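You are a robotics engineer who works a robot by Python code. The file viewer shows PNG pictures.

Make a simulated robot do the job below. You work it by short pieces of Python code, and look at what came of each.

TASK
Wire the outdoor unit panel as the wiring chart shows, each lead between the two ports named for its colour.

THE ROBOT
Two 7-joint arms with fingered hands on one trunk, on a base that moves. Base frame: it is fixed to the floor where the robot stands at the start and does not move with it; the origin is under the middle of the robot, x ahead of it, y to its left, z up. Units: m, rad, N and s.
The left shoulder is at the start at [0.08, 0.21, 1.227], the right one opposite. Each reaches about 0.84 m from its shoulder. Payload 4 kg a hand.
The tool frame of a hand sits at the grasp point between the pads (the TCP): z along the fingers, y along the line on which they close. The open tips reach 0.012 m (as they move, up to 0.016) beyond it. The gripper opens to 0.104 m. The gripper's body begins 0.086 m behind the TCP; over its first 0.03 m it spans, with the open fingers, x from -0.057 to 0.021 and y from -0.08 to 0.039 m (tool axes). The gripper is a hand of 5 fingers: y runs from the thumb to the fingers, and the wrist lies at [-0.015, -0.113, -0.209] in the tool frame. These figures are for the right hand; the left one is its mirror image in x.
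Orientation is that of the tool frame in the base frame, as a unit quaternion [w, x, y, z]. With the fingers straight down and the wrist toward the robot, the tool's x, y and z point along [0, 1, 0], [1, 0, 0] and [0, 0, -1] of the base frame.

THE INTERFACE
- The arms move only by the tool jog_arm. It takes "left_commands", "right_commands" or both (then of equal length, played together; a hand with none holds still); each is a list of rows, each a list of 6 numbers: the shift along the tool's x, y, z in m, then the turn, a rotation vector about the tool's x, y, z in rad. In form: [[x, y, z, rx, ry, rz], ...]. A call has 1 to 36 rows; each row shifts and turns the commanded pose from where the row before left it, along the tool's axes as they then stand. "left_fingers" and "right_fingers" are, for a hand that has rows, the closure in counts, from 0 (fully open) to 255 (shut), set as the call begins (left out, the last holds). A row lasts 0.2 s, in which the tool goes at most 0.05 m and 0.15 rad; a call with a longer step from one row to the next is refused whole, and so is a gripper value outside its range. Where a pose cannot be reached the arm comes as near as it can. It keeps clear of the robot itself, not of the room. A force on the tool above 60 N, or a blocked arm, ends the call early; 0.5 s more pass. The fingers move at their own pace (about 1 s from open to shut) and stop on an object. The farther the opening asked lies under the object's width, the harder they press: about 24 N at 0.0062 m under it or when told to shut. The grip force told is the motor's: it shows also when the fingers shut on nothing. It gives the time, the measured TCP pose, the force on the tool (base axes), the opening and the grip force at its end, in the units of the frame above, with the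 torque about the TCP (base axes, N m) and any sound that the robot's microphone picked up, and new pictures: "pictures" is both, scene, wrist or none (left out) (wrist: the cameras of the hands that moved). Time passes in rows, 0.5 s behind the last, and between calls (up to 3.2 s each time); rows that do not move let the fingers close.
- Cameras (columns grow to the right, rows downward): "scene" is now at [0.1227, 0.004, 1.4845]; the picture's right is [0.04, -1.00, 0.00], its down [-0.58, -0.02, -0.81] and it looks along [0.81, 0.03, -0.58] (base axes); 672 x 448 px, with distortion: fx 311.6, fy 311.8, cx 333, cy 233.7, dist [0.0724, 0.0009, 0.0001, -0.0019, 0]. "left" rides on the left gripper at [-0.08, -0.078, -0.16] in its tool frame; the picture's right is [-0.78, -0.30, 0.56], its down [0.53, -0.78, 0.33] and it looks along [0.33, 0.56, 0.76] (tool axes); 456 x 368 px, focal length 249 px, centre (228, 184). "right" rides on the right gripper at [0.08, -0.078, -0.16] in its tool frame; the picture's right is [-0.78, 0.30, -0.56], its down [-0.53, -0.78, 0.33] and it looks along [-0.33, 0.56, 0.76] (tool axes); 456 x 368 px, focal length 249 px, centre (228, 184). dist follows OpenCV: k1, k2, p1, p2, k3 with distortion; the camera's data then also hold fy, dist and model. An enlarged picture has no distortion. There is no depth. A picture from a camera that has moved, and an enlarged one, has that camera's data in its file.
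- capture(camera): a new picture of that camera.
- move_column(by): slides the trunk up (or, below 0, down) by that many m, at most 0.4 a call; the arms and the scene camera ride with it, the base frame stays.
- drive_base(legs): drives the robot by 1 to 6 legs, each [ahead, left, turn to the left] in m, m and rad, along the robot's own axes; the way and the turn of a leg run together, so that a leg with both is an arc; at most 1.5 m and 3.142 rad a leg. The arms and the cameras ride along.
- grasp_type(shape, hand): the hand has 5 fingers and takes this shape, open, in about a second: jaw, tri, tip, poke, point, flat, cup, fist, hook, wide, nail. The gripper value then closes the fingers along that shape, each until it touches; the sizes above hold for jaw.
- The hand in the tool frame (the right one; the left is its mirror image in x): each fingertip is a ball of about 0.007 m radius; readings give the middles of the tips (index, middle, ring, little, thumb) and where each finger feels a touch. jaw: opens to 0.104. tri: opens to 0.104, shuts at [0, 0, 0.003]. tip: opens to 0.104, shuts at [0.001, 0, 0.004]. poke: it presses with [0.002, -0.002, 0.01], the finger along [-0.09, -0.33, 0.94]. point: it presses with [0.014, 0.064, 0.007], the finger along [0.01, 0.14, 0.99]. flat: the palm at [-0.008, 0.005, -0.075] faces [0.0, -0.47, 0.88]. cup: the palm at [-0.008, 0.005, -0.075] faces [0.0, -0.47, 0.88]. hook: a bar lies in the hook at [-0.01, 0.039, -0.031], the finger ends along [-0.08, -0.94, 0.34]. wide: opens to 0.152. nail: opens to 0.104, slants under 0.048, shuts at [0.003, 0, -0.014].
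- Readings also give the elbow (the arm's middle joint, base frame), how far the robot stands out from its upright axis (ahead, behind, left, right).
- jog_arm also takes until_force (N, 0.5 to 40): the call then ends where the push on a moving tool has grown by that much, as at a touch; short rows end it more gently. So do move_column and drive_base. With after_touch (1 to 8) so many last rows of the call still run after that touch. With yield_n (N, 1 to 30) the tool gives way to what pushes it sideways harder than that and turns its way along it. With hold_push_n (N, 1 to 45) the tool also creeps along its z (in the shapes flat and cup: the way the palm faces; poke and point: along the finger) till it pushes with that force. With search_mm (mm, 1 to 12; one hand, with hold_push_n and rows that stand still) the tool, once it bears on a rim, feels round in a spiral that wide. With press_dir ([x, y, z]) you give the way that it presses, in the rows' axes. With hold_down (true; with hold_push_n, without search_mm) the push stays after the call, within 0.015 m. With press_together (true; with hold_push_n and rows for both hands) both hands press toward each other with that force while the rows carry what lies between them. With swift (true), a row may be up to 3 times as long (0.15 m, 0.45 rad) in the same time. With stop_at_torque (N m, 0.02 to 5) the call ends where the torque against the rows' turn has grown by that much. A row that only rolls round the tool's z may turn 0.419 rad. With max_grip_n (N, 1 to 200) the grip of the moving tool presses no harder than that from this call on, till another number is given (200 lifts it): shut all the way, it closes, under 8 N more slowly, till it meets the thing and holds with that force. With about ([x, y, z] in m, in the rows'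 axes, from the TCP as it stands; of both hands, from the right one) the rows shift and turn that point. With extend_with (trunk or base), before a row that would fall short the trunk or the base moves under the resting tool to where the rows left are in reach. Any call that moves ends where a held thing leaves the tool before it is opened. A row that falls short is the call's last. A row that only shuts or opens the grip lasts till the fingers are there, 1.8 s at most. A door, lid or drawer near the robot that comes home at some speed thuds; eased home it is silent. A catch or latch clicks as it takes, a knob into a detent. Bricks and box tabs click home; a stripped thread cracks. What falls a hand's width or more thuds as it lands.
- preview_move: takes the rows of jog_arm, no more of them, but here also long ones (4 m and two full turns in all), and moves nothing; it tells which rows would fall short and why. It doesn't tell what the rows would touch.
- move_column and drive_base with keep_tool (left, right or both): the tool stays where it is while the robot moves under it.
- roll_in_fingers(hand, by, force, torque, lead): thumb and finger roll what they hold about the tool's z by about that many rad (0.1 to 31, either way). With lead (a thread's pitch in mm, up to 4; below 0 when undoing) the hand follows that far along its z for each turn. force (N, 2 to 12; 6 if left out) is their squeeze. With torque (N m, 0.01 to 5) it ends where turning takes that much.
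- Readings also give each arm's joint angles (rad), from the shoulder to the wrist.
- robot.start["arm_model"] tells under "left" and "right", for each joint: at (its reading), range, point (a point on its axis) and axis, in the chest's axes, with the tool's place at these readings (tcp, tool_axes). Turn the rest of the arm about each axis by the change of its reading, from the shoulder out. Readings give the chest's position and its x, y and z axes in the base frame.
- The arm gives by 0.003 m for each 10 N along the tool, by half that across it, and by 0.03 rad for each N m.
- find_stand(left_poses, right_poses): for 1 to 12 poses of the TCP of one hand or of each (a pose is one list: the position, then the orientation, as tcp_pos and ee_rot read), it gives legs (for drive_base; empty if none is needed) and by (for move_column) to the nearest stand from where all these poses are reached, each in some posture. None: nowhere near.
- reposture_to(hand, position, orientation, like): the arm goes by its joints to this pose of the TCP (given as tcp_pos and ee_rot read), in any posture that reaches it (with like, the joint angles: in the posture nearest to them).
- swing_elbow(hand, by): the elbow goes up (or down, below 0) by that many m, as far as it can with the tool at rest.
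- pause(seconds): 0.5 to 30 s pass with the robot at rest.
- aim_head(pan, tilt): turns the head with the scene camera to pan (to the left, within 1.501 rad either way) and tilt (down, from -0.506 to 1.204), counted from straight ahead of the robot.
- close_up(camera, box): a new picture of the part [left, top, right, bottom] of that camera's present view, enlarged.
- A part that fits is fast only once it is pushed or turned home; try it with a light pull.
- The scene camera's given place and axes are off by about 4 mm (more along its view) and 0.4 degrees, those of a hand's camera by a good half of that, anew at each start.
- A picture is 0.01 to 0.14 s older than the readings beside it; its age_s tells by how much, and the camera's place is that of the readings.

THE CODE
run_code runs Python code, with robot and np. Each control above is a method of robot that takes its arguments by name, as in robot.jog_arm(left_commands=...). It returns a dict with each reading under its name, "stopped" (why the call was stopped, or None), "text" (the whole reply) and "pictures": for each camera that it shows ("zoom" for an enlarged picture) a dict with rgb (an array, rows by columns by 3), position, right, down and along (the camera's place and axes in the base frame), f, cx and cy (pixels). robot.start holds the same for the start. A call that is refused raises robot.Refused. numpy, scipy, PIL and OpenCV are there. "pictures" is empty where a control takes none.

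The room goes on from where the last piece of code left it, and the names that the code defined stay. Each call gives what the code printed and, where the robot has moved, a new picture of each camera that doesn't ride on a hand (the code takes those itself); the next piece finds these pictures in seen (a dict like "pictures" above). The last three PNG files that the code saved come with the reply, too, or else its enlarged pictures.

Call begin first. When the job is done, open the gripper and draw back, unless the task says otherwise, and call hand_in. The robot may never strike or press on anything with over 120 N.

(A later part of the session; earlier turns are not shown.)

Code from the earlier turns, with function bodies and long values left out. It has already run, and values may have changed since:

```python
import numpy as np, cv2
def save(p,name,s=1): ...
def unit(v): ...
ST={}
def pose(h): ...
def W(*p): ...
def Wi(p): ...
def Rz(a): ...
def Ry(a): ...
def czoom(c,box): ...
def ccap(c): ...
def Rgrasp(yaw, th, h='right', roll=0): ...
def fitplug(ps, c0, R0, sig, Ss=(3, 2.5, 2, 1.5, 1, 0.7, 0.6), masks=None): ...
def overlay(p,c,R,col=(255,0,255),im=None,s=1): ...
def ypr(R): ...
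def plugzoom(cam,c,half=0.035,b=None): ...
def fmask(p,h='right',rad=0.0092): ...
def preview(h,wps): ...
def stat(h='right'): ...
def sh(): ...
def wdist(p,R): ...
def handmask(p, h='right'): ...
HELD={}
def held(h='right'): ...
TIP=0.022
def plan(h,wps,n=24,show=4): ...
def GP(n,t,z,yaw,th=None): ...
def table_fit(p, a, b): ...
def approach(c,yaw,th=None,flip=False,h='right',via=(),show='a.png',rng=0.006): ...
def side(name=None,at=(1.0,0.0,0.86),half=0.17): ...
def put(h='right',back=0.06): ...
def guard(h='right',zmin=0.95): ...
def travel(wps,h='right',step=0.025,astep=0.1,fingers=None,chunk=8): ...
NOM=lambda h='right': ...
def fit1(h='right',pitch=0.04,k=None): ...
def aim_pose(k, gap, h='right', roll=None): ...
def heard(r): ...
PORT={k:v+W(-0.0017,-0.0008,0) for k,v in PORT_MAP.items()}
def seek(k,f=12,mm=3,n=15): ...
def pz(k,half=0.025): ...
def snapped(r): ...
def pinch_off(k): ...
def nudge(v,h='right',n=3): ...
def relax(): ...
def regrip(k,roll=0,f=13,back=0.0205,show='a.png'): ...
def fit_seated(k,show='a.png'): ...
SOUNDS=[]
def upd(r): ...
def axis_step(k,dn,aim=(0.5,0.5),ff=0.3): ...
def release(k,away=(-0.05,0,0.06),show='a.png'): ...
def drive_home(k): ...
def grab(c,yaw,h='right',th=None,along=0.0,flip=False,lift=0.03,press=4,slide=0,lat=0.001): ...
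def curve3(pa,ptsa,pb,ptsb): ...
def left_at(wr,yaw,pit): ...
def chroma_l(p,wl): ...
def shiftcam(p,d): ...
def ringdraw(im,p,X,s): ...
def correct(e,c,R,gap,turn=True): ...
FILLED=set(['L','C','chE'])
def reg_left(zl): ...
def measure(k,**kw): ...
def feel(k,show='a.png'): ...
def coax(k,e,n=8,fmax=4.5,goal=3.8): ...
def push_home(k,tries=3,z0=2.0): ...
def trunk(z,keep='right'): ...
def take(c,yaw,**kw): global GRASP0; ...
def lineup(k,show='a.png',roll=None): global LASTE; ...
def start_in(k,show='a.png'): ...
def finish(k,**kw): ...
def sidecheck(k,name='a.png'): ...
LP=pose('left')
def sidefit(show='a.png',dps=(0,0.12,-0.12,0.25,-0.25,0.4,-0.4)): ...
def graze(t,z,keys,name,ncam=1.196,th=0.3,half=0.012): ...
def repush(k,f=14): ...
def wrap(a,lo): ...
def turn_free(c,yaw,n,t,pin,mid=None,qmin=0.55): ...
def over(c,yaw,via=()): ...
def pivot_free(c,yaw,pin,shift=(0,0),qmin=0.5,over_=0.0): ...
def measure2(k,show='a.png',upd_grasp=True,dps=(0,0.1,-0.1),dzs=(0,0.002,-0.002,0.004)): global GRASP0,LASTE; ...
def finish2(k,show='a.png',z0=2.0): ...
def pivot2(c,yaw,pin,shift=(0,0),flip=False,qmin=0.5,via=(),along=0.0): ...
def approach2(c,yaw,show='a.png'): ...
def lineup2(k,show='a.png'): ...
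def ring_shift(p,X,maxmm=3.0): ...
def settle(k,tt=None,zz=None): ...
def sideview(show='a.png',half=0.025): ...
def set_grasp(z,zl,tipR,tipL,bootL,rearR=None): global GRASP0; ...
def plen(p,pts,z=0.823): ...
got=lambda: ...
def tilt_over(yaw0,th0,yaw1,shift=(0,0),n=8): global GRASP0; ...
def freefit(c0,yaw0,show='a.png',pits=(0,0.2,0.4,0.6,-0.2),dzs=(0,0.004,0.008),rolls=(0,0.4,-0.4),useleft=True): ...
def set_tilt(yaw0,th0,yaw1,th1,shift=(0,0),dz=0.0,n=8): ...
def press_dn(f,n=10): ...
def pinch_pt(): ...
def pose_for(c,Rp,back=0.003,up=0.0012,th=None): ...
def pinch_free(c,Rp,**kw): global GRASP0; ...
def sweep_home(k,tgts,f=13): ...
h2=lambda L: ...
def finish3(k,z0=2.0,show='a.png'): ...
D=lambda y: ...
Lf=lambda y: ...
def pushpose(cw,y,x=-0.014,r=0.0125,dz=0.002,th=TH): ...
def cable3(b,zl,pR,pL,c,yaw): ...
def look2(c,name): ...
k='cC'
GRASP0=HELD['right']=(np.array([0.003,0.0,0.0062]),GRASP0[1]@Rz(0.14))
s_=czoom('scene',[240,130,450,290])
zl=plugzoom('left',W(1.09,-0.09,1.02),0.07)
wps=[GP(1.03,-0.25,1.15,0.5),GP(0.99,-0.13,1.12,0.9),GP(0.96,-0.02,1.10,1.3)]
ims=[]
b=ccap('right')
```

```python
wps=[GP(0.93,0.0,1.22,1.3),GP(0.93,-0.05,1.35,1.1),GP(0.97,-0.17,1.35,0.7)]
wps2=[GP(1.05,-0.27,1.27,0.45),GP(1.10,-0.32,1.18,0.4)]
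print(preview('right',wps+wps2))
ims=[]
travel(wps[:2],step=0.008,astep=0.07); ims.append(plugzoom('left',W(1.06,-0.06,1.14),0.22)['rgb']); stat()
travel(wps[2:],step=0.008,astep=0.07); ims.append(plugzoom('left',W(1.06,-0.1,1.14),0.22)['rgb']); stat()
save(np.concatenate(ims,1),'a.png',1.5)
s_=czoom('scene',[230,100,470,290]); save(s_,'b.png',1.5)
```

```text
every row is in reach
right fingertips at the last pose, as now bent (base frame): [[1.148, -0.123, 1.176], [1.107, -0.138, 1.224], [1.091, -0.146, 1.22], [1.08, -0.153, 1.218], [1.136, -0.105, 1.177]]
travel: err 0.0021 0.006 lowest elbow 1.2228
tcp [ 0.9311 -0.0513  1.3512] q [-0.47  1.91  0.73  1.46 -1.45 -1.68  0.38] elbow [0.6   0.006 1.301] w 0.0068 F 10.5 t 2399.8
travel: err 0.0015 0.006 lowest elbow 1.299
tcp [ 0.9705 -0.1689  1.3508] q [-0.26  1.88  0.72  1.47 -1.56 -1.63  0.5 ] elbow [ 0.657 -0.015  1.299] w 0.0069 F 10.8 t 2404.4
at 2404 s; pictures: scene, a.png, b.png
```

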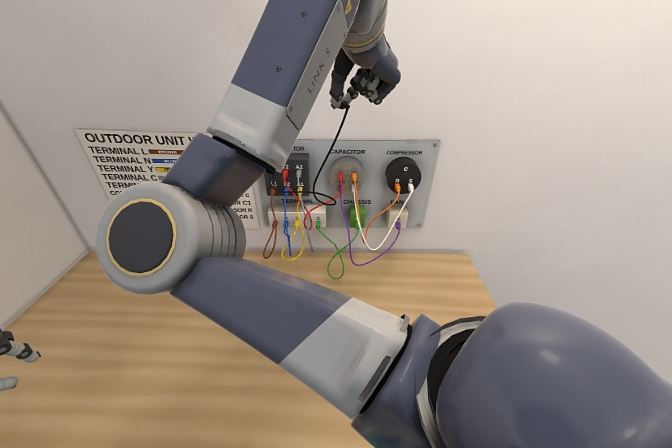

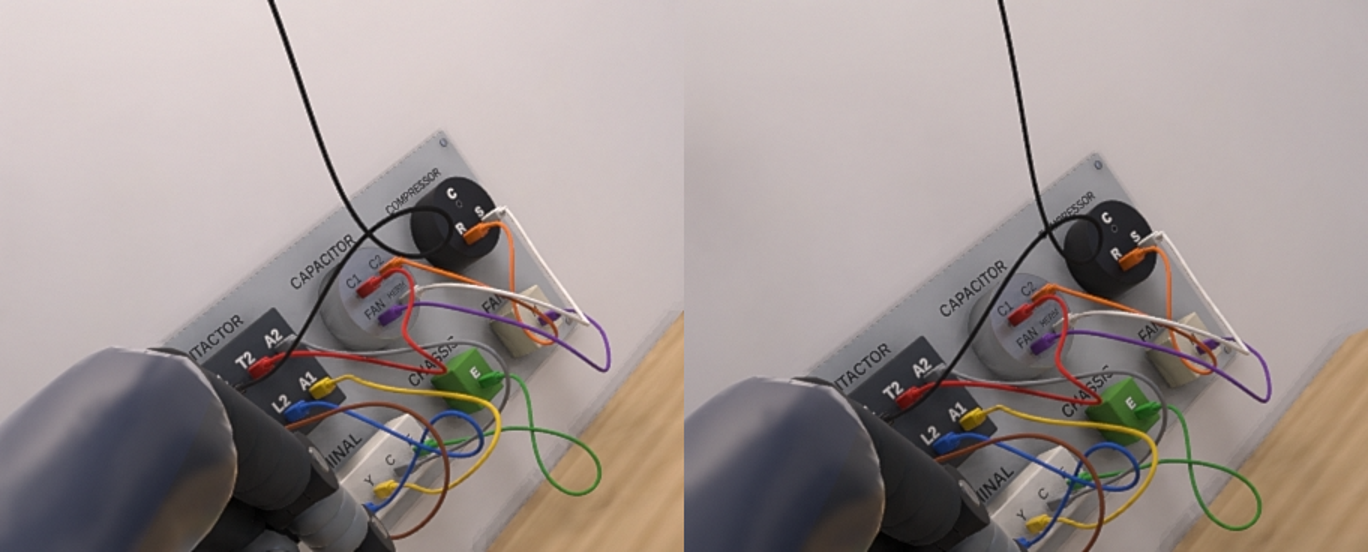

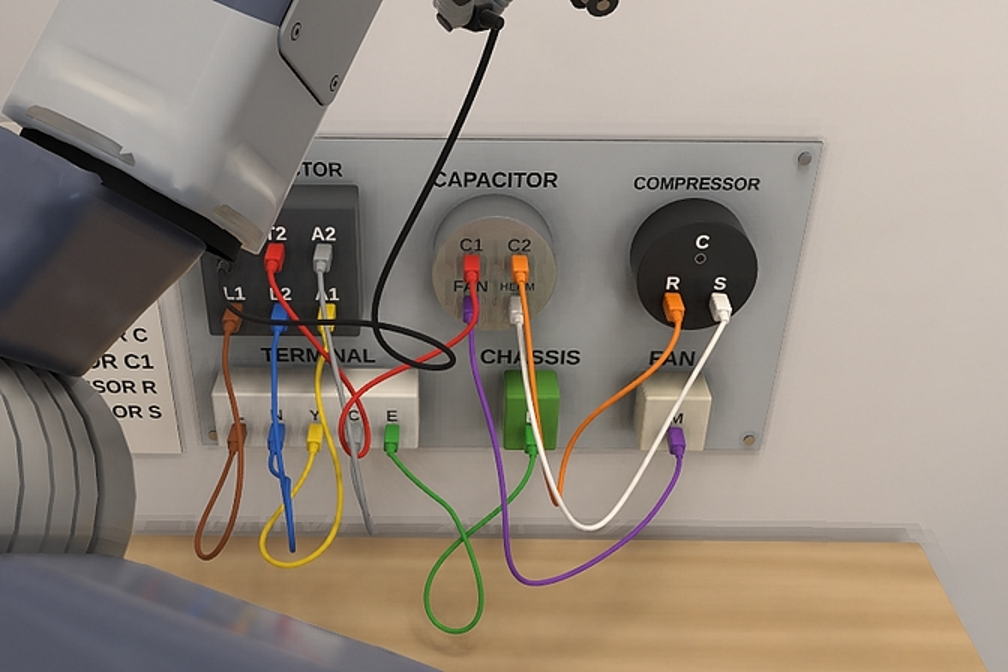

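```python
ims=[]; T1b=np.array([1.172,0.011,1.121])
for p_ in [(0.965,-0.21,1.36,0.7),(0.96,-0.245,1.365,0.7)]:
    travel([GP(*p_)],step=0.004,astep=0.06)
    r=upd(robot.pause(seconds=1.0)); c0,R0=held('right')
    print('chord',np.linalg.norm(Wi(c0-0.023*R0[:,0])-T1b).round(3),Wi(r['right_wrist_force']).round(2), ST['right_gripper_width'])
    ims.append(czoom('scene',[250,70,450,250])['rgb'])
save(np.concatenate(ims,1),'a.png',1.0)
```

```text
travel: err 0.0028 0.003 lowest elbow 1.3129
chord 0.396 [ 0.81  0.56 -0.2 ] 0.0069
travel: err 0.0016 0.008 lowest elbow 1.3254
chord 0.423 [ 0.34 -0.37 -0.6 ] 0.0069
at 2413 s; pictures: scene, a.png
```

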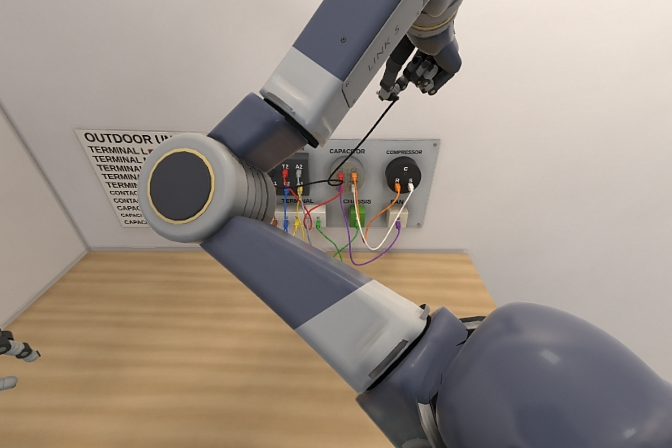

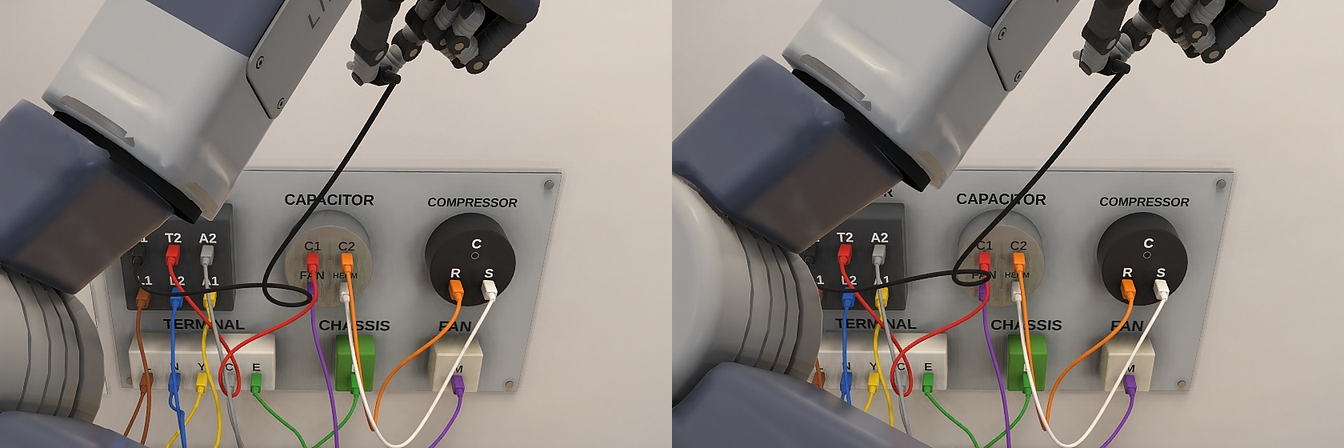

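```python
travel([GP(1.04,-0.265,1.29,0.5),GP(1.10,-0.325,1.18,0.4),GP(1.115,-0.34,1.15,0.35)],step=0.006,astep=0.06); stat()
travel([(W(0.80,0.12,1.10),LP[1])],h='left')
ft=np.array(ST['right_fingertips']); mid=(ft[0]+ft[4])/2; print(mid*1000)
GRASP0=HELD['right']=(mid+np.array([0.0025,0,0.0035]),GRASP0[1]@Rz(-0.06))
z,zl=sideview()
save(plugzoom('left',W(1.12,-0.14,1.06),0.19),'c.png',1.6)
```

```text
travel: err 0.0052 0.008 lowest elbow 1.1895
tcp [ 1.1105 -0.3391  1.1524] q [ 0.18  1.5   1.1   1.36 -1.29 -1.18  0.71] elbow [ 0.755 -0.09   1.19 ] w 0.0079 F 11.1 t 2426.5
travel: err 0.0049 0.0 lowest elbow 1.0511
[ 0.9 -3.   3.3]
reg [ 0.0341 -4.4629] 1 -> mm [ 0.0163 -2.1374]
at 2429 s; pictures: scene, a.png, b.png, c.png
```

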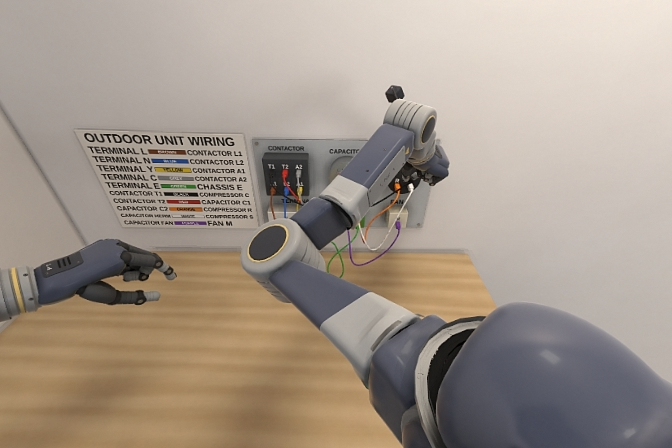

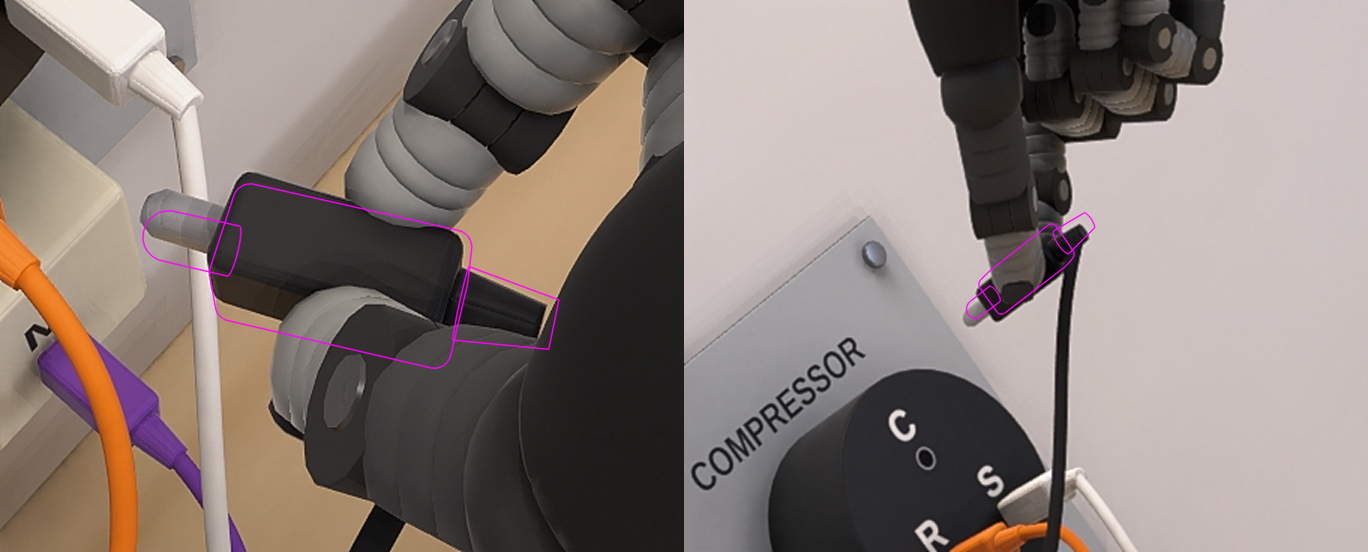

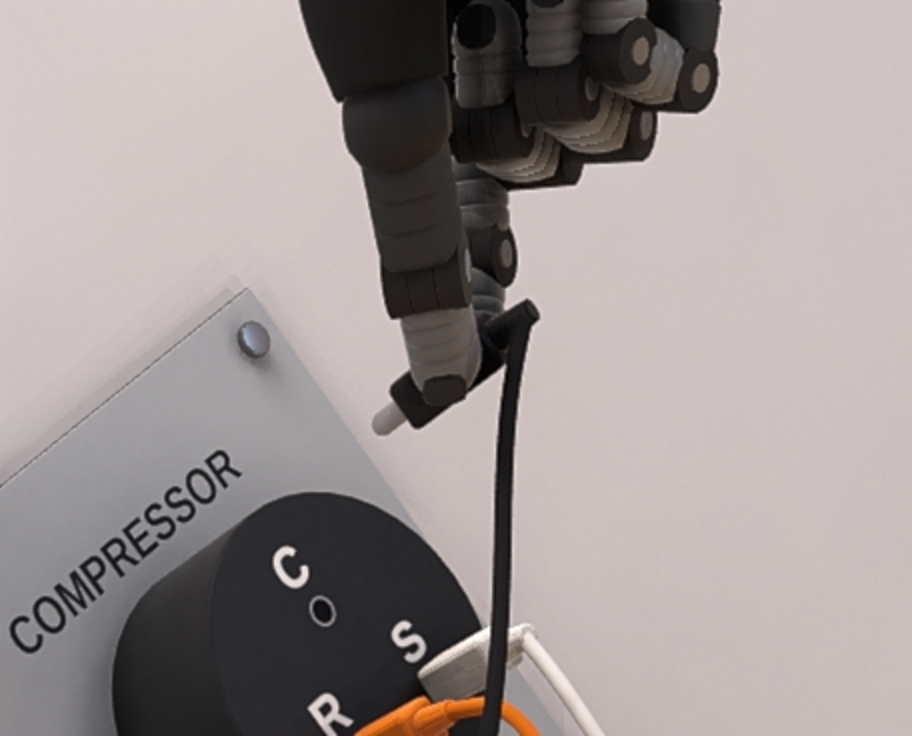

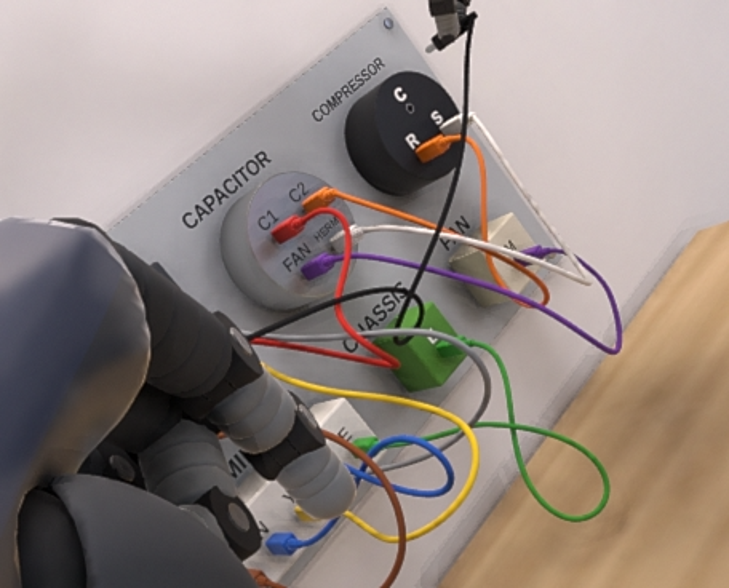

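```python
GRASP0=HELD['right']=(GRASP0[0],GRASP0[1]@Rz(-0.05))
set_grasp(z,zl,(140/1.5,211/1.5),(374/2,428/2),(533/2,309/2))
c0,R0=held('right')
z['chr']=chroma_l(z,0.12); zl['chr']=chroma_l(zl,0.12)
m=fmask(z,'right',0.0078)|handmask(z); ml=fmask(zl,'right',0.0088)
cf,Rf,qf=fitplug([z,zl],c0,R0,[.002,.002,.002,.15,.15,.15],Ss=(3,2,1.2,0.7,0.5),masks=[m,ml])
tp,tR=pose('right')
print((Wi(cf)-Wi(c0))*1000,ypr(R0),ypr(Rf),qf,tR.T@(cf-tp)*1000)
save(np.concatenate([overlay(z,c0,R0,s=1.5),overlay(zl,c0,R0,s=1.5)],1),'a.png')
save(np.concatenate([overlay(z,cf,Rf,s=1.5),overlay(zl,cf,Rf,s=1.5)],1),'b.png')
```

```text
tip shift [ 2.5 -0.1 -1. ] [0.0008 0.0008] len 0.0442 pitch 0.011 was [ 0.381 -0.002 -0.009]
held [ 4.6 -2.   9.1]
[-1.3525 -0.5992  0.1564] [ 0.3812  0.0106 -0.0091] [ 0.3439 -0.0159 -0.0377] 0.38125 [ 3.4777 -1.9033  8.16  ]
at 2429 s; pictures: a.png, b.png
```

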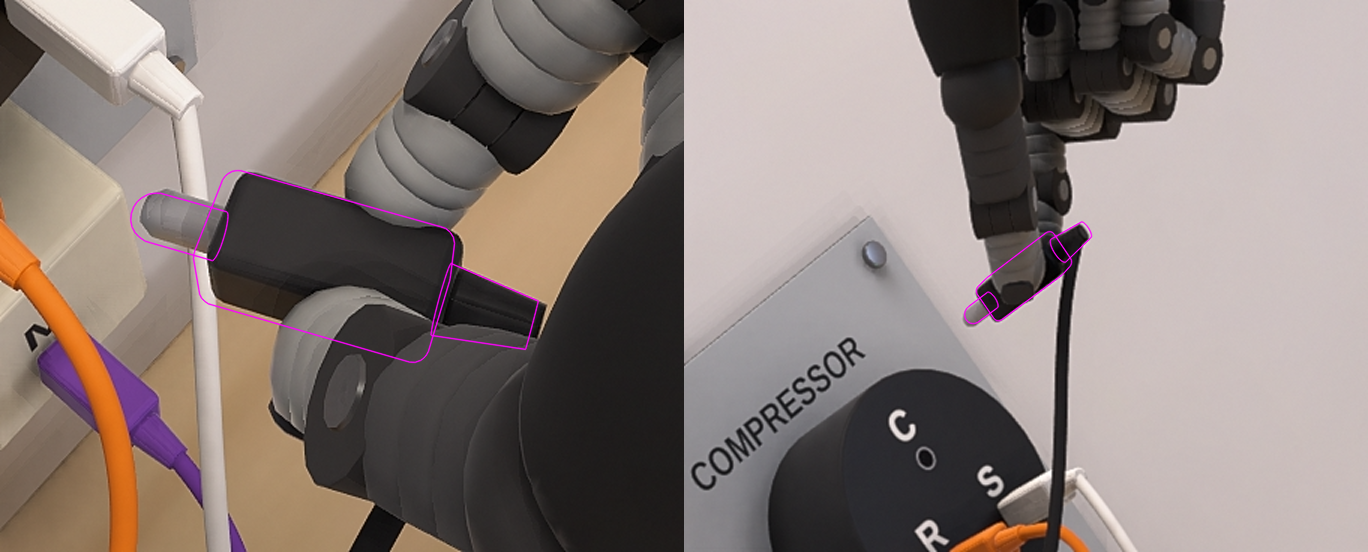

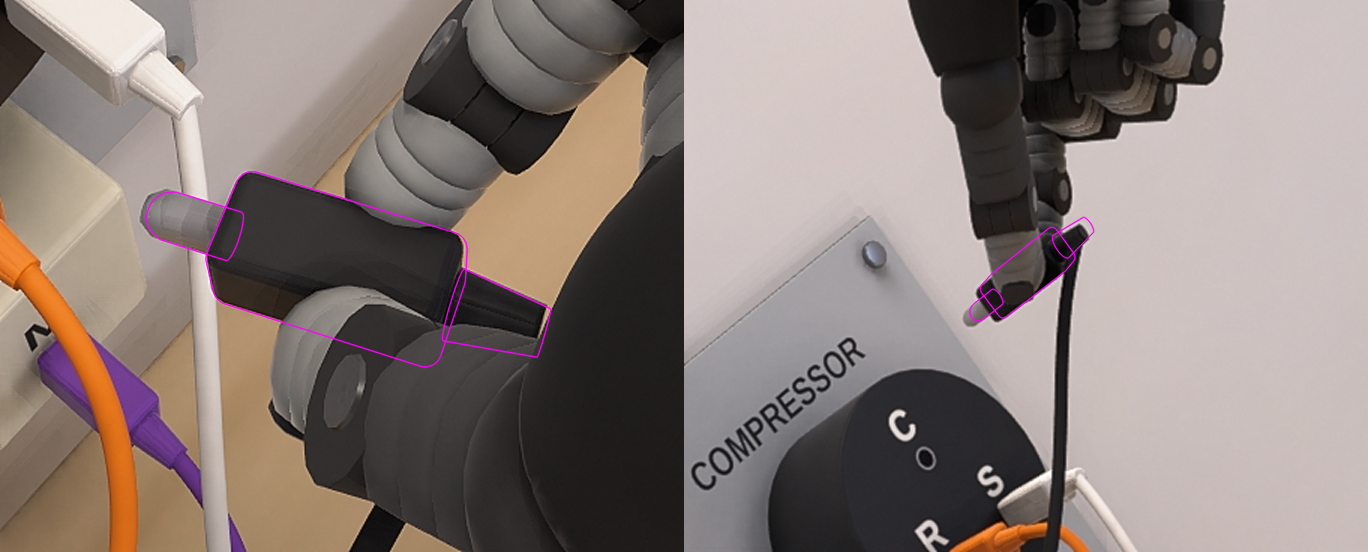

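```python
GRASP0=HELD['right']=(tR.T@(cf-tp)+np.array([0.0003,-0.0003,-0.0006]),tR.T@Rf@Ry(-0.015))
t_,z_=Wi(PORT[k])[1:]
wps=[GP(1.13,t_,z_+0.02,0),aim_pose(k,0.03)]
print(preview('right',wps+[aim_pose(k,-0.009)]), wdist(*aim_pose(k,-0.009)))
travel(wps,step=0.006)
stat()
e=lineup(k,show='b.png'); sidecheck(k); print(e, pinch_off(k))
```

```text
every row is in reach
right fingertips at the last pose, as now bent (base frame): [[1.235, -0.137, 1.117], [1.192, -0.137, 1.165], [1.174, -0.138, 1.162], [1.162, -0.139, 1.159], [1.231, -0.117, 1.118]] 0.5423477697801724
travel: err 0.0031 0.008 lowest elbow 1.1692
tcp [ 1.1497 -0.3486  1.1211] q [ 0.27  1.45  1.03  1.02 -1.57 -1.22  1.34] elbow [ 0.773 -0.112  1.173] w 0.0079 F 10.3 t 2431.4
held [ 2.6 -2.2  6.7] tip-hole [-14.6   1.2   1.4] yaw,pitch [ 0.071 -0.002] q 0.46 ring [-0.4  0.   0. ] 0.33 left [ 0.3 -4.2] 1 g 11.2
held [ 2.7 -2.9  6.9] tip-hole [-3.4 -0.3 -1.4] yaw,pitch [0.006 0.002] q 0.53 ring [0.  0.2 0. ] 0.52 left [0. 0.] 0 g 10.9
off target right 0.0031 0.002
held [ 4.3 -1.6  7.9] tip-hole [-4.3  0.8 -1.9] yaw,pitch [0.008 0.002] q 0.54 ring [ 0.3 -0.6  0. ] 0.52 left [0. 0.] 0 g 10.8
held [ 3.2 -1.8  7.1] tip-hole [-2.6  0.  -0.8] yaw,pitch [0.009 0.002] q 0.52 ring [ 0.2 -0.8  0. ] 0.54 left [0. 0.] 0 g 10.6
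[-2.5859  0.0401 -0.7587] [-28.7437  -0.019    0.5452]
at 2435 s; pictures: scene, b.png, a.png
```

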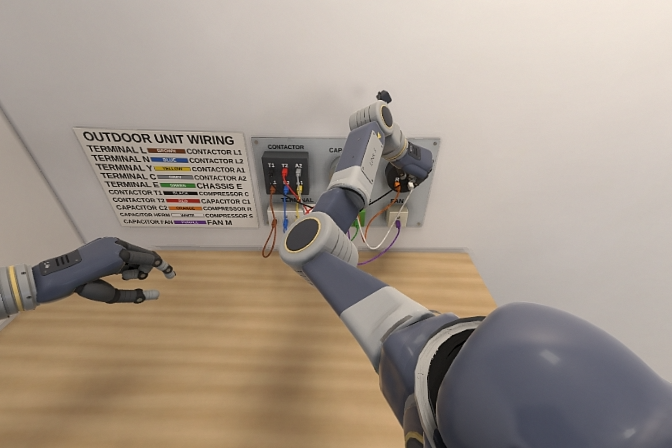

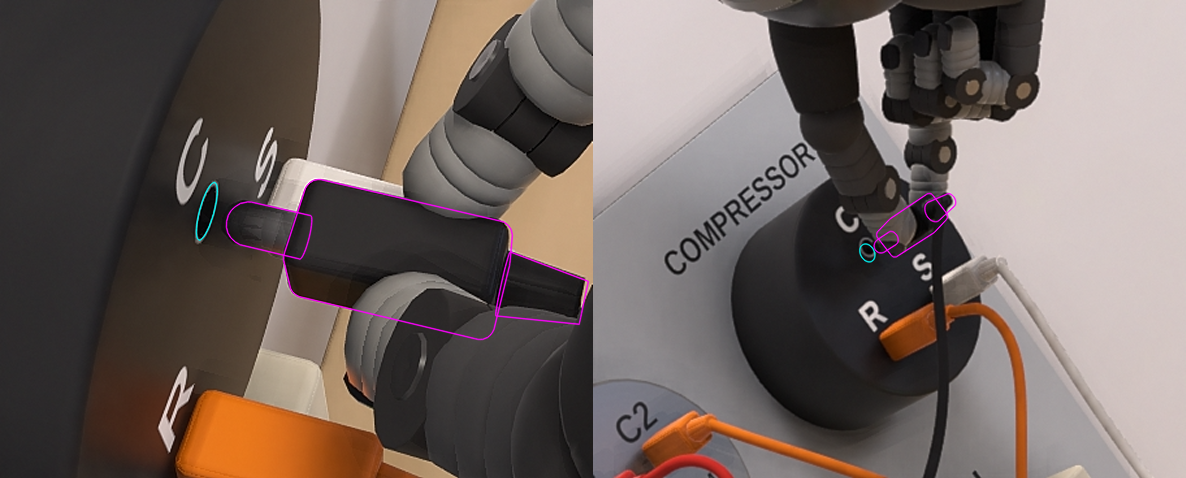

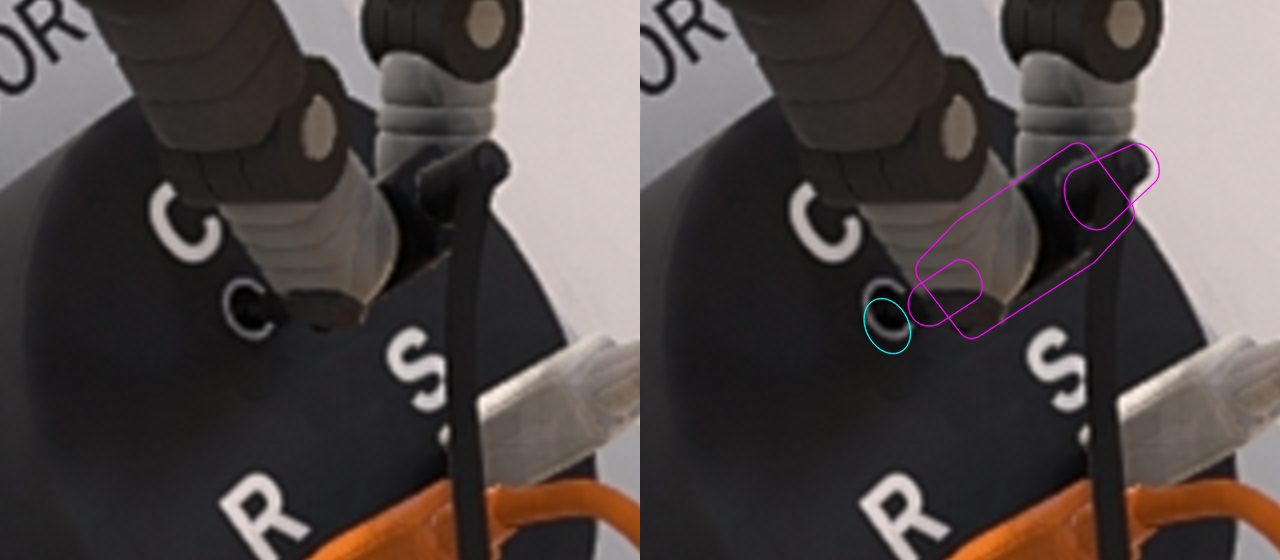

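```python
tp,tR=pose('right'); c0,R0=held('right'); rr=tR.T@unit(pz(k)['position']-c0)
cl,Rl=HELD['right']; GRASP0=HELD['right']=(cl-0.0012*rr,Rl)
nudge((0,0.0005,0.0018))
c0,R0=held('right'); print((Wi(c0+R0[:,0]*TIP)-Wi(PORT[k]))*1000, pinch_off(k))
e=start_in(k,show='b.png'); print(e,pinch_off(k)); sidecheck(k,'c.png')
```

```text
[-1.4415 -0.619  -0.0564] [-26.8169   0.5299   3.0198]
first touch: tip by arm [0.4 2.  1. ] F [-0.8 -0.4  0. ] pinch [-25.5   2.6   3. ]
held [ 3.3 -0.4  8.4] tip-hole [ 1.8 -0.1  0.1] yaw,pitch [0.01  0.002] q 0.42 ring [-0.5 -0.   0. ] 0.46 left [0. 0.] 0 g 15.4
  tip [2.6 0.8 0.6] F [-0.2 -0.5 -0.2] g 10.7
  tip [2.6 0.6 1.1] F [-2.1 -0.4 -0.5] g 11.1
  tip [2.7 0.9 1.3] F [-3.2 -0.  -0. ] g 24.4
  tip [2.7 0.9 1.3] F [-3.1 -0.3 -0.2] g 23.7
  tip [2.7 1.2 0.8] F [-2.9 -0.8  0.9] g 24.2
  tip [3.  0.8 1.5] F [-4.2  0.   0.3] g 23.8
  tip [3.1 0.7 1.5] F [-4.1  0.1  0.2] g 23.6
held [ 2.6 -2.3  8.1] tip-hole [2.6 0.3 0.8] yaw,pitch [0.017 0.001] q 0.42 ring [0.1 1.3 0. ] 0.45 left [0. 0.] 0 g 23.6
[2.6208 0.3043 0.8288] [-23.4232   1.1559   3.0669]
at 2446 s; pictures: scene, b.png, c.png
```

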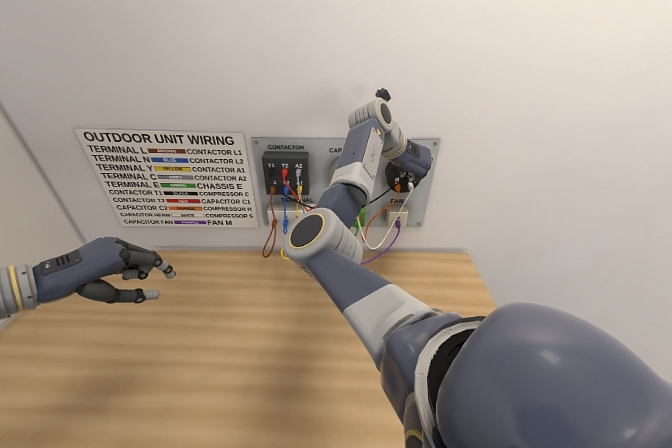

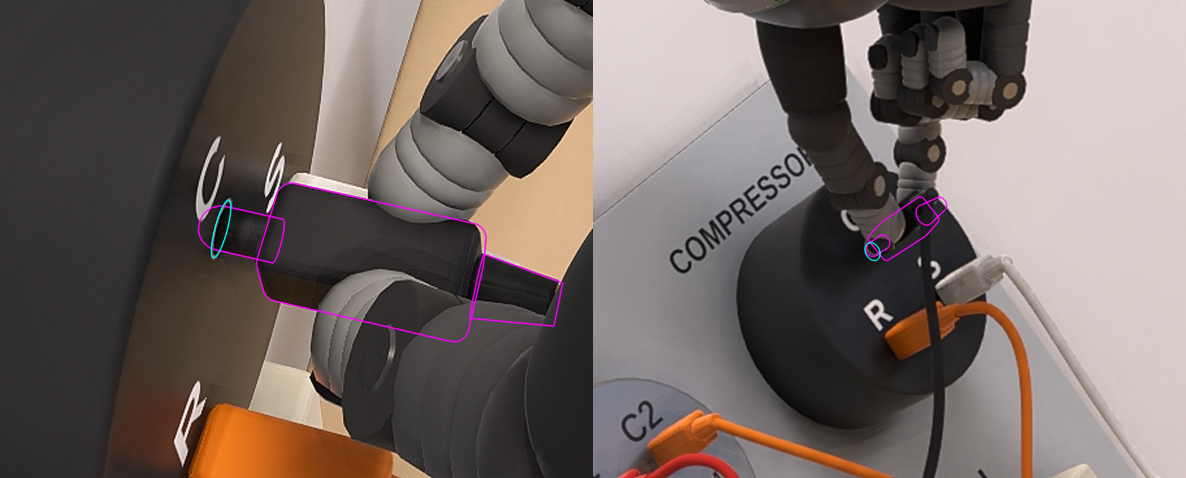

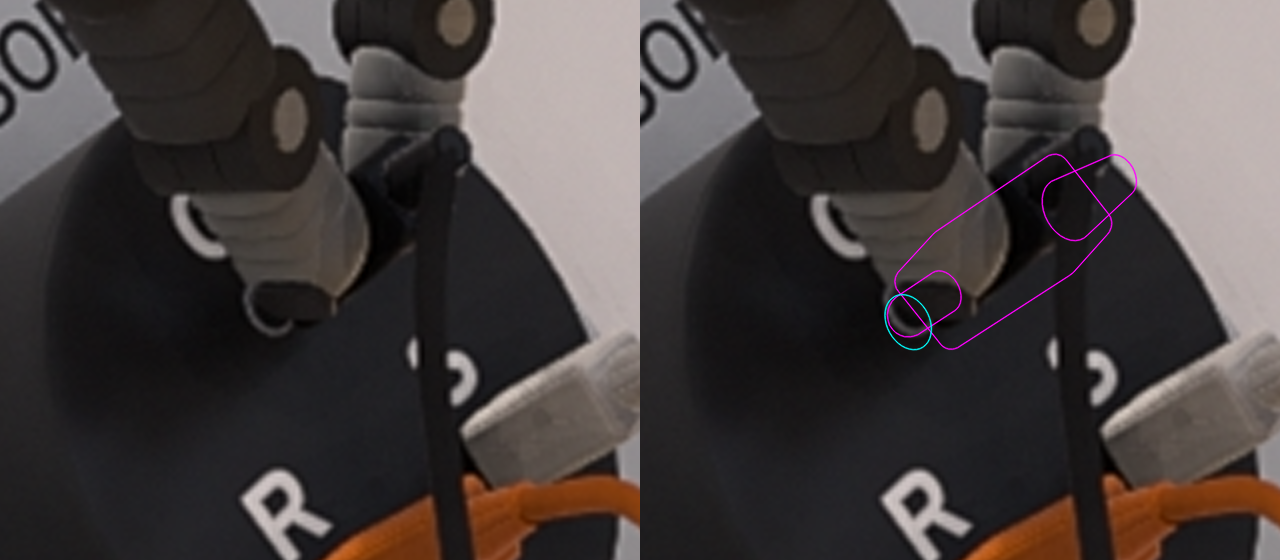

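```python
ok=finish3(k,z0=1.8)
stat()
```

```text
moved [3.4787 0.692  0.1   ] F [-10.5711  -1.1371   1.3   ] [-9.7343 -1.6237  1.96  ] w 0.0057 24.0
  pinch [-20.7   1.8   3.6]
>> 2450.0 heard: snap
moved [ 2.4779 -0.3465 -1.3   ] F [-8.5329  0.0187  2.4   ] [-9.0588 -0.9227  1.82  ] w 0.0059 23.5
['heard: snap']
  pinch [-17.2   1.7   3. ]
moved [1.118  0.0011 0.2   ] F [-12.7443  -1.3538   1.1   ] [-11.8307  -1.7527   0.76  ] w 0.0062 23.7
moved [-0.0356 -0.1968 -0.1   ] F [-13.3169  -1.1486  -0.2   ] [-13.2737  -0.5162   0.3   ] w 0.0061 23.4
  settle pinch [-17.1   1.1   2.2]
cC snap True
tcp [ 1.1356 -0.3489  1.1807] q [ 0.29  1.54  0.92  0.99 -1.6  -1.36  1.38] elbow [ 0.778 -0.118  1.197] w 0.0179 F 0.0 t 2459.9
at 2460 s; pictures: scene, a.png
```

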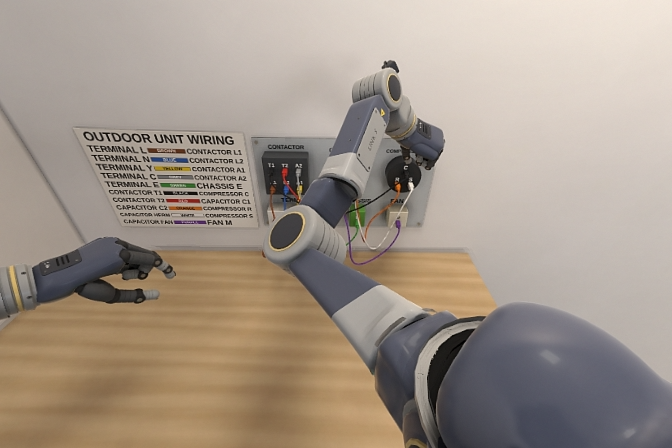

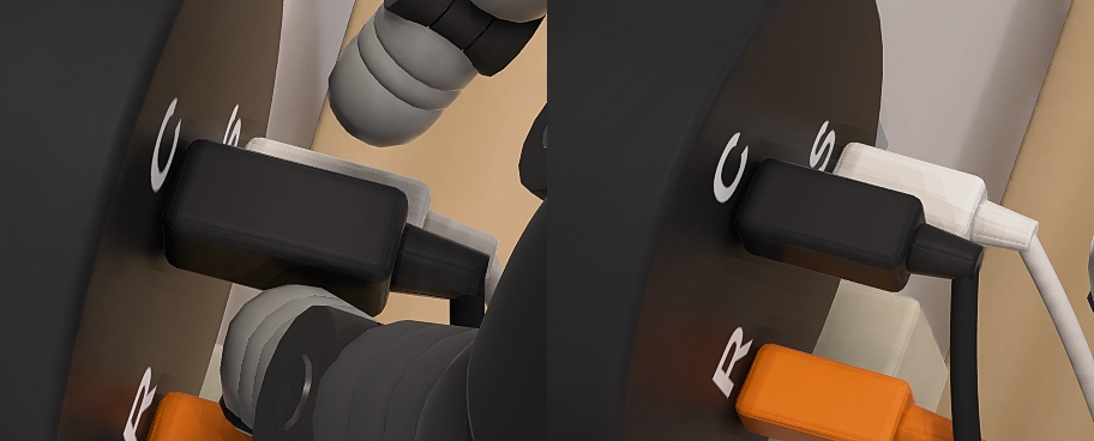

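```python
print([(round(t,0),s) for t,s in SOUNDS]); print(len(FILLED),sorted(FILLED))
wps=[GP(1.02,-0.36,1.19,0.3),GP(0.90,-0.45,1.05,0.5)]
print(preview('right',wps)); travel(wps,step=0.015); stat()
upd(robot.swing_elbow(hand='right',by=-0.12)); stat()
save(czoom('scene',[245,130,445,285]),'a.png',2)
save(czoom('scene',[68,120,255,235]),'b.png',1.6)
```

```text
[(562.0, 'heard: pop'), (570.0, 'heard: snap'), (621.0, 'heard: thud'), (695.0, 'heard: snap'), (826.0, 'heard: snap'), (908.0, 'heard: snap'), (984.0, 'heard: snap'), (1153.0, 'heard: snap'), (1316.0, 'heard: snap'), (1409.0, 'heard: snap'), (1480.0, 'heard: snap'), (1539.0, 'heard: snap'), (1631.0, 'heard: snap'), (1712.0, 'heard: snap'), (1823.0, 'heard: snap'), (1963.0, 'heard: snap'), (2114.0, 'heard: snap'), (2208.0, 'heard: snap'), (2309.0, 'heard: snap'), (2450.0, 'heard: snap')]
20 ['A1', 'A2', 'C', 'C1', 'C2', 'E', 'FAN', 'HERM', 'L', 'L1', 'L2', 'M', 'N', 'R', 'S', 'T1', 'T2', 'Y', 'cC', 'chE']
every row is in reach
right fingertips at the last pose, as now bent (base frame): [[0.978, -0.294, 1.046], [0.937, -0.299, 1.083], [0.921, -0.309, 1.082], [0.91, -0.316, 1.081], [0.955, -0.267, 1.046]]
travel: err 0.0031 0.005 lowest elbow 1.1458
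tcp [ 0.9008 -0.4487  1.0473] q [ 0.3   1.34  1.46  2.14 -0.66 -1.45 -0.33] elbow [ 0.768 -0.118  1.146] w 0.0179 F 0.0 t 2465.7
tcp [ 0.901  -0.4489  1.0476] q [ 0.41  0.94  1.17  2.14 -0.44 -1.66  0.03] elbow [ 0.734 -0.172  1.034] w 0.0179 F 0.1 t 2466.9
at 2467 s; pictures: scene, a.png, b.png
```

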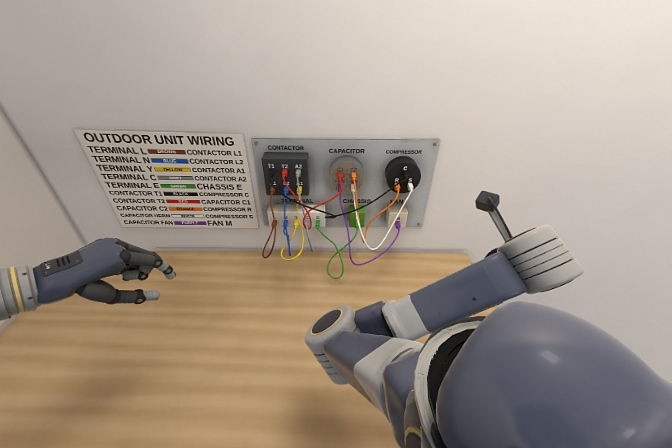

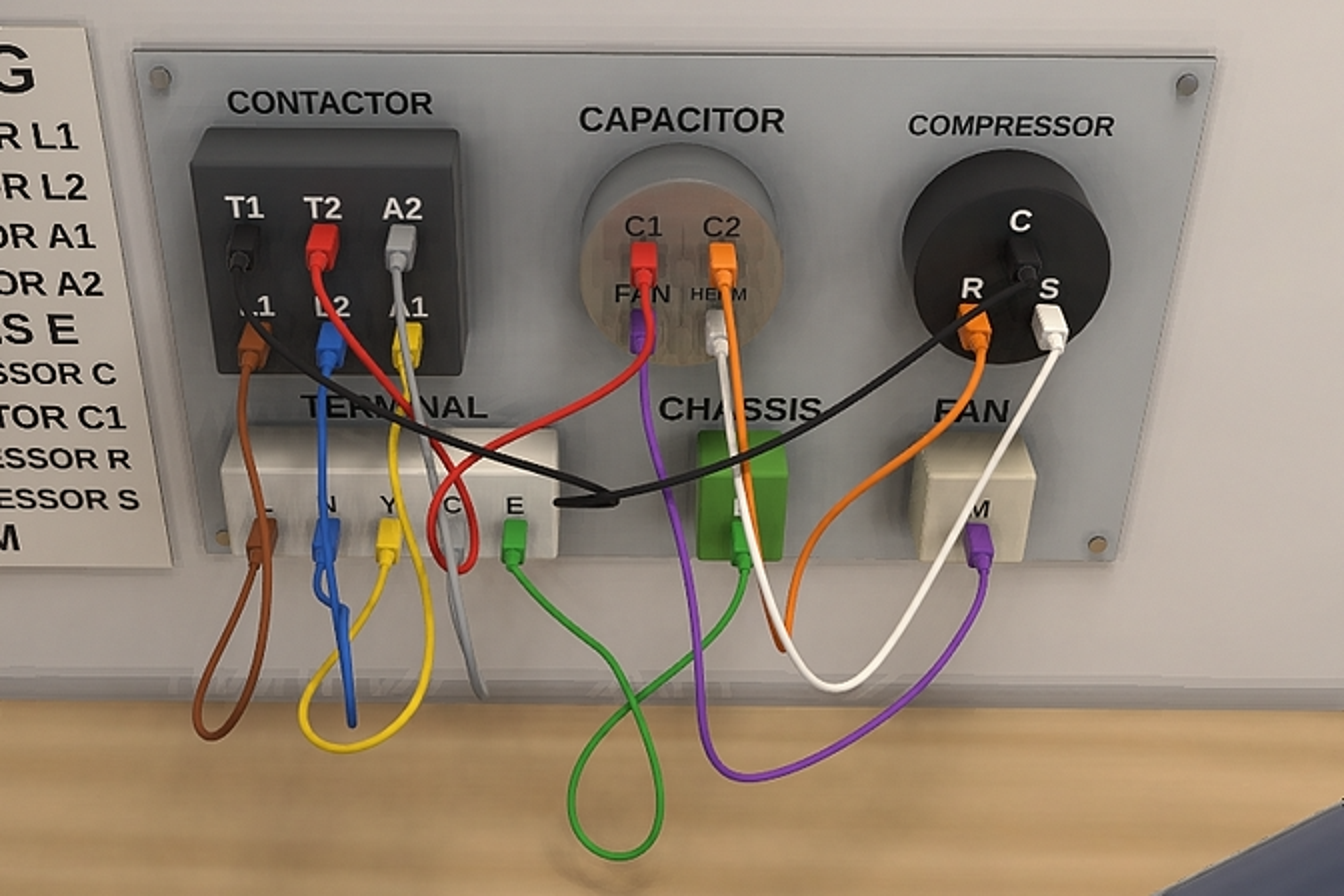

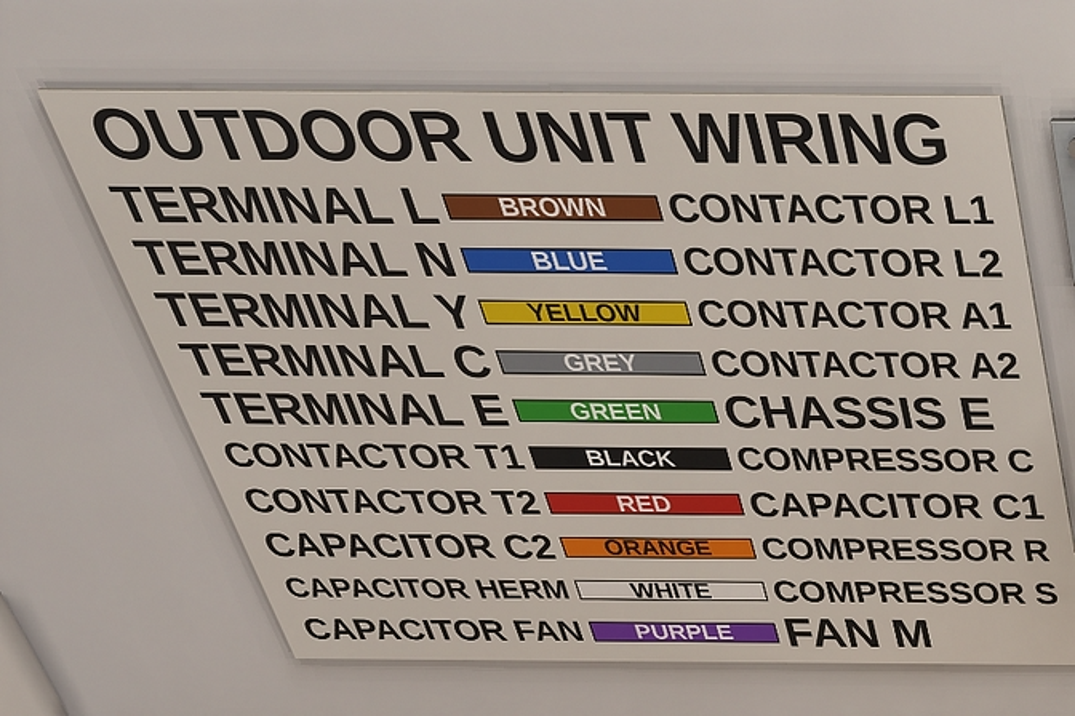

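```python
upd(robot.swing_elbow(hand='right',by=0.1))
upd(robot.move_column(by=0.11)); stat()
def gpose(t,z,ncam=1.185,th=0.4,yaw=0):
    R=Rgrasp(yaw,th); off=Wi(R@np.array([0.08,-0.078,-0.16])); return W(ncam-off[0],t,z),R
def sheet(keys,name,half=0.018):
    ims=[]
    for kk in keys:
        im=plugzoom('right',PORT[kk]+W(-0.008,0,0),half)['rgb']; h_,w_=im.shape[:2]
        im=cv2.resize(im,(400,int(400*h_/w_))).copy(); cv2.putText(im,kk,(6,24),cv2.FONT_HERSHEY_SIMPLEX,0.8,(0,255,255),2); ims.append(im)
    while len(ims)%3: ims.append(np.zeros_like(ims[0]))
    save(np.concatenate([np.concatenate(ims[i:i+3],1) for i in range(0,len(ims),3)],0),name)
p1=gpose(-0.30,1.195); p2=gpose(-0.19,1.195)
print(Wi(p1[0]),wdist(*p1),wdist(*p2))
wps=[GP(1.02,-0.36,1.23,0.3),(p1[0]+W(-0.04,0,0.02),p1[1]),p1]
print(preview('right',wps+[p2]))
travel(wps,step=0.015); stat()
sheet(['cC','R','S','M'],'a.png'); save(ccap('right'),'b.png',2)
```

```text
tcp [ 0.9005 -0.4483  1.1566] q [ 0.3   1.3   1.43  2.14 -0.65 -1.47 -0.29] elbow [ 0.767 -0.125  1.244] w 0.0179 F 0.1 t 2470.1
[ 1.1736 -0.3     1.195 ] 0.5667157855184096 0.5936270114047113
every row is in reach
right fingertips at the last pose, as now bent (base frame): [[1.193, 0.004, 1.194], [1.162, 0.02, 1.238], [1.143, 0.02, 1.24], [1.131, 0.018, 1.241], [1.186, 0.039, 1.195]]
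travel: err 0.0012 0.008 lowest elbow 1.2645
tcp [ 1.1731 -0.2998  1.196 ] q [ 0.38  1.52  1.01  0.58 -1.67 -1.39  1.58] elbow [ 0.789 -0.141  1.301] w 0.0179 F 0.0 t 2476.6
at 2477 s; pictures: scene, a.png, b.png
```

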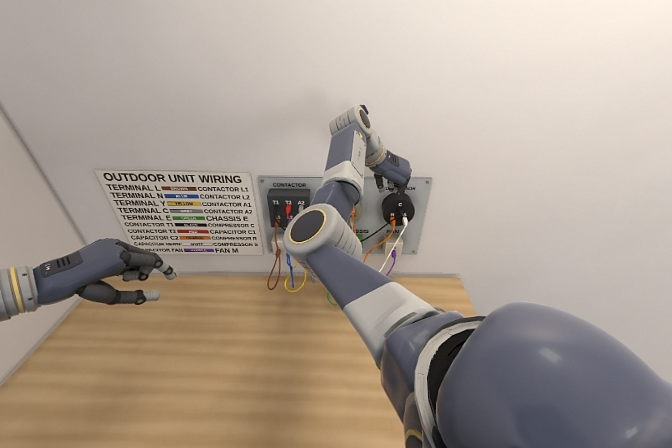

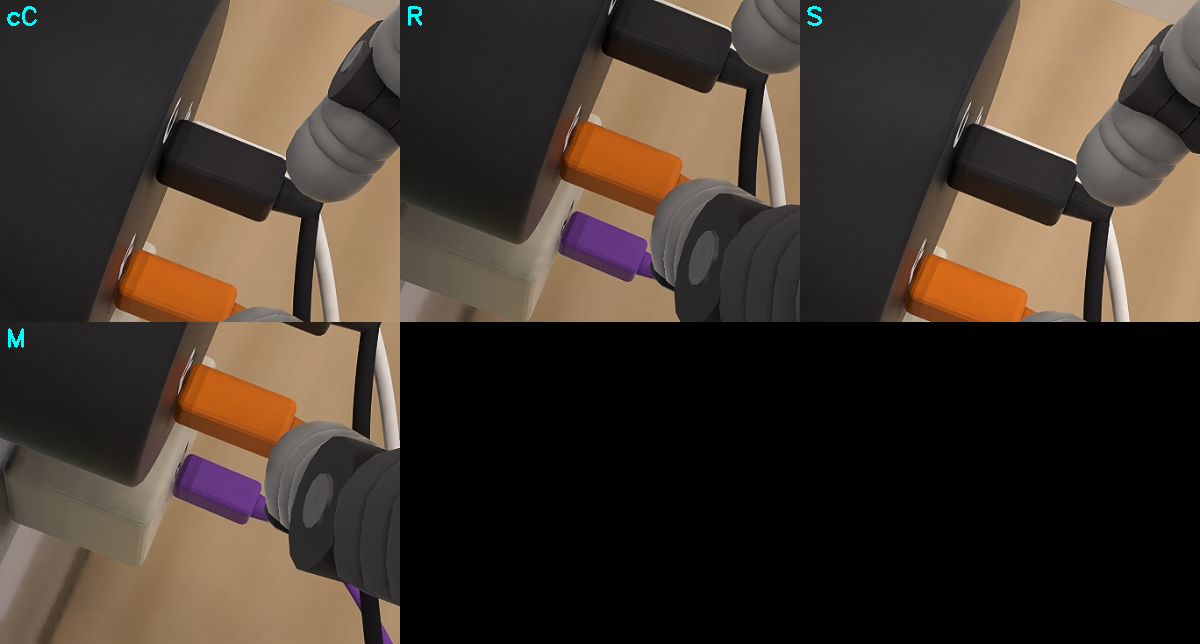

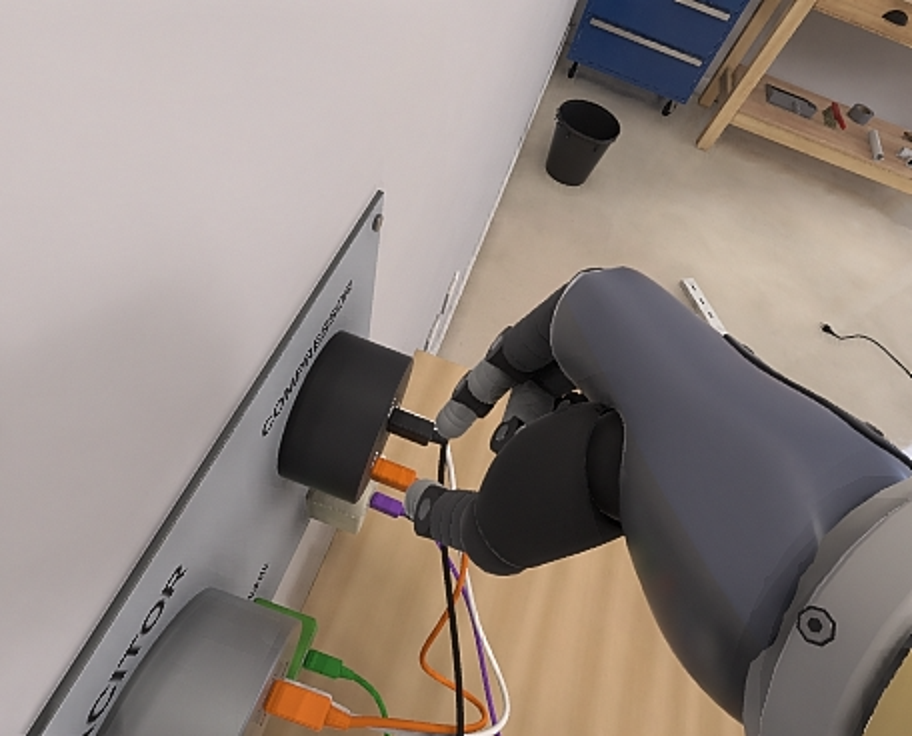

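```python
travel([gpose(-0.385,1.195)],step=0.015); sheet(['S','cC','R'],'a.png')
travel([gpose(-0.225,1.195)],step=0.015); sheet(['C1','C2','FAN','HERM','chE','E'],'b.png')
save(ccap('right'),'c.png',2)
```

```text
travel: err 0.0014 0.004 lowest elbow 1.303
travel: err 0.0047 0.009 lowest elbow 1.3026
at 2483 s; pictures: scene, a.png, b.png, c.png
```

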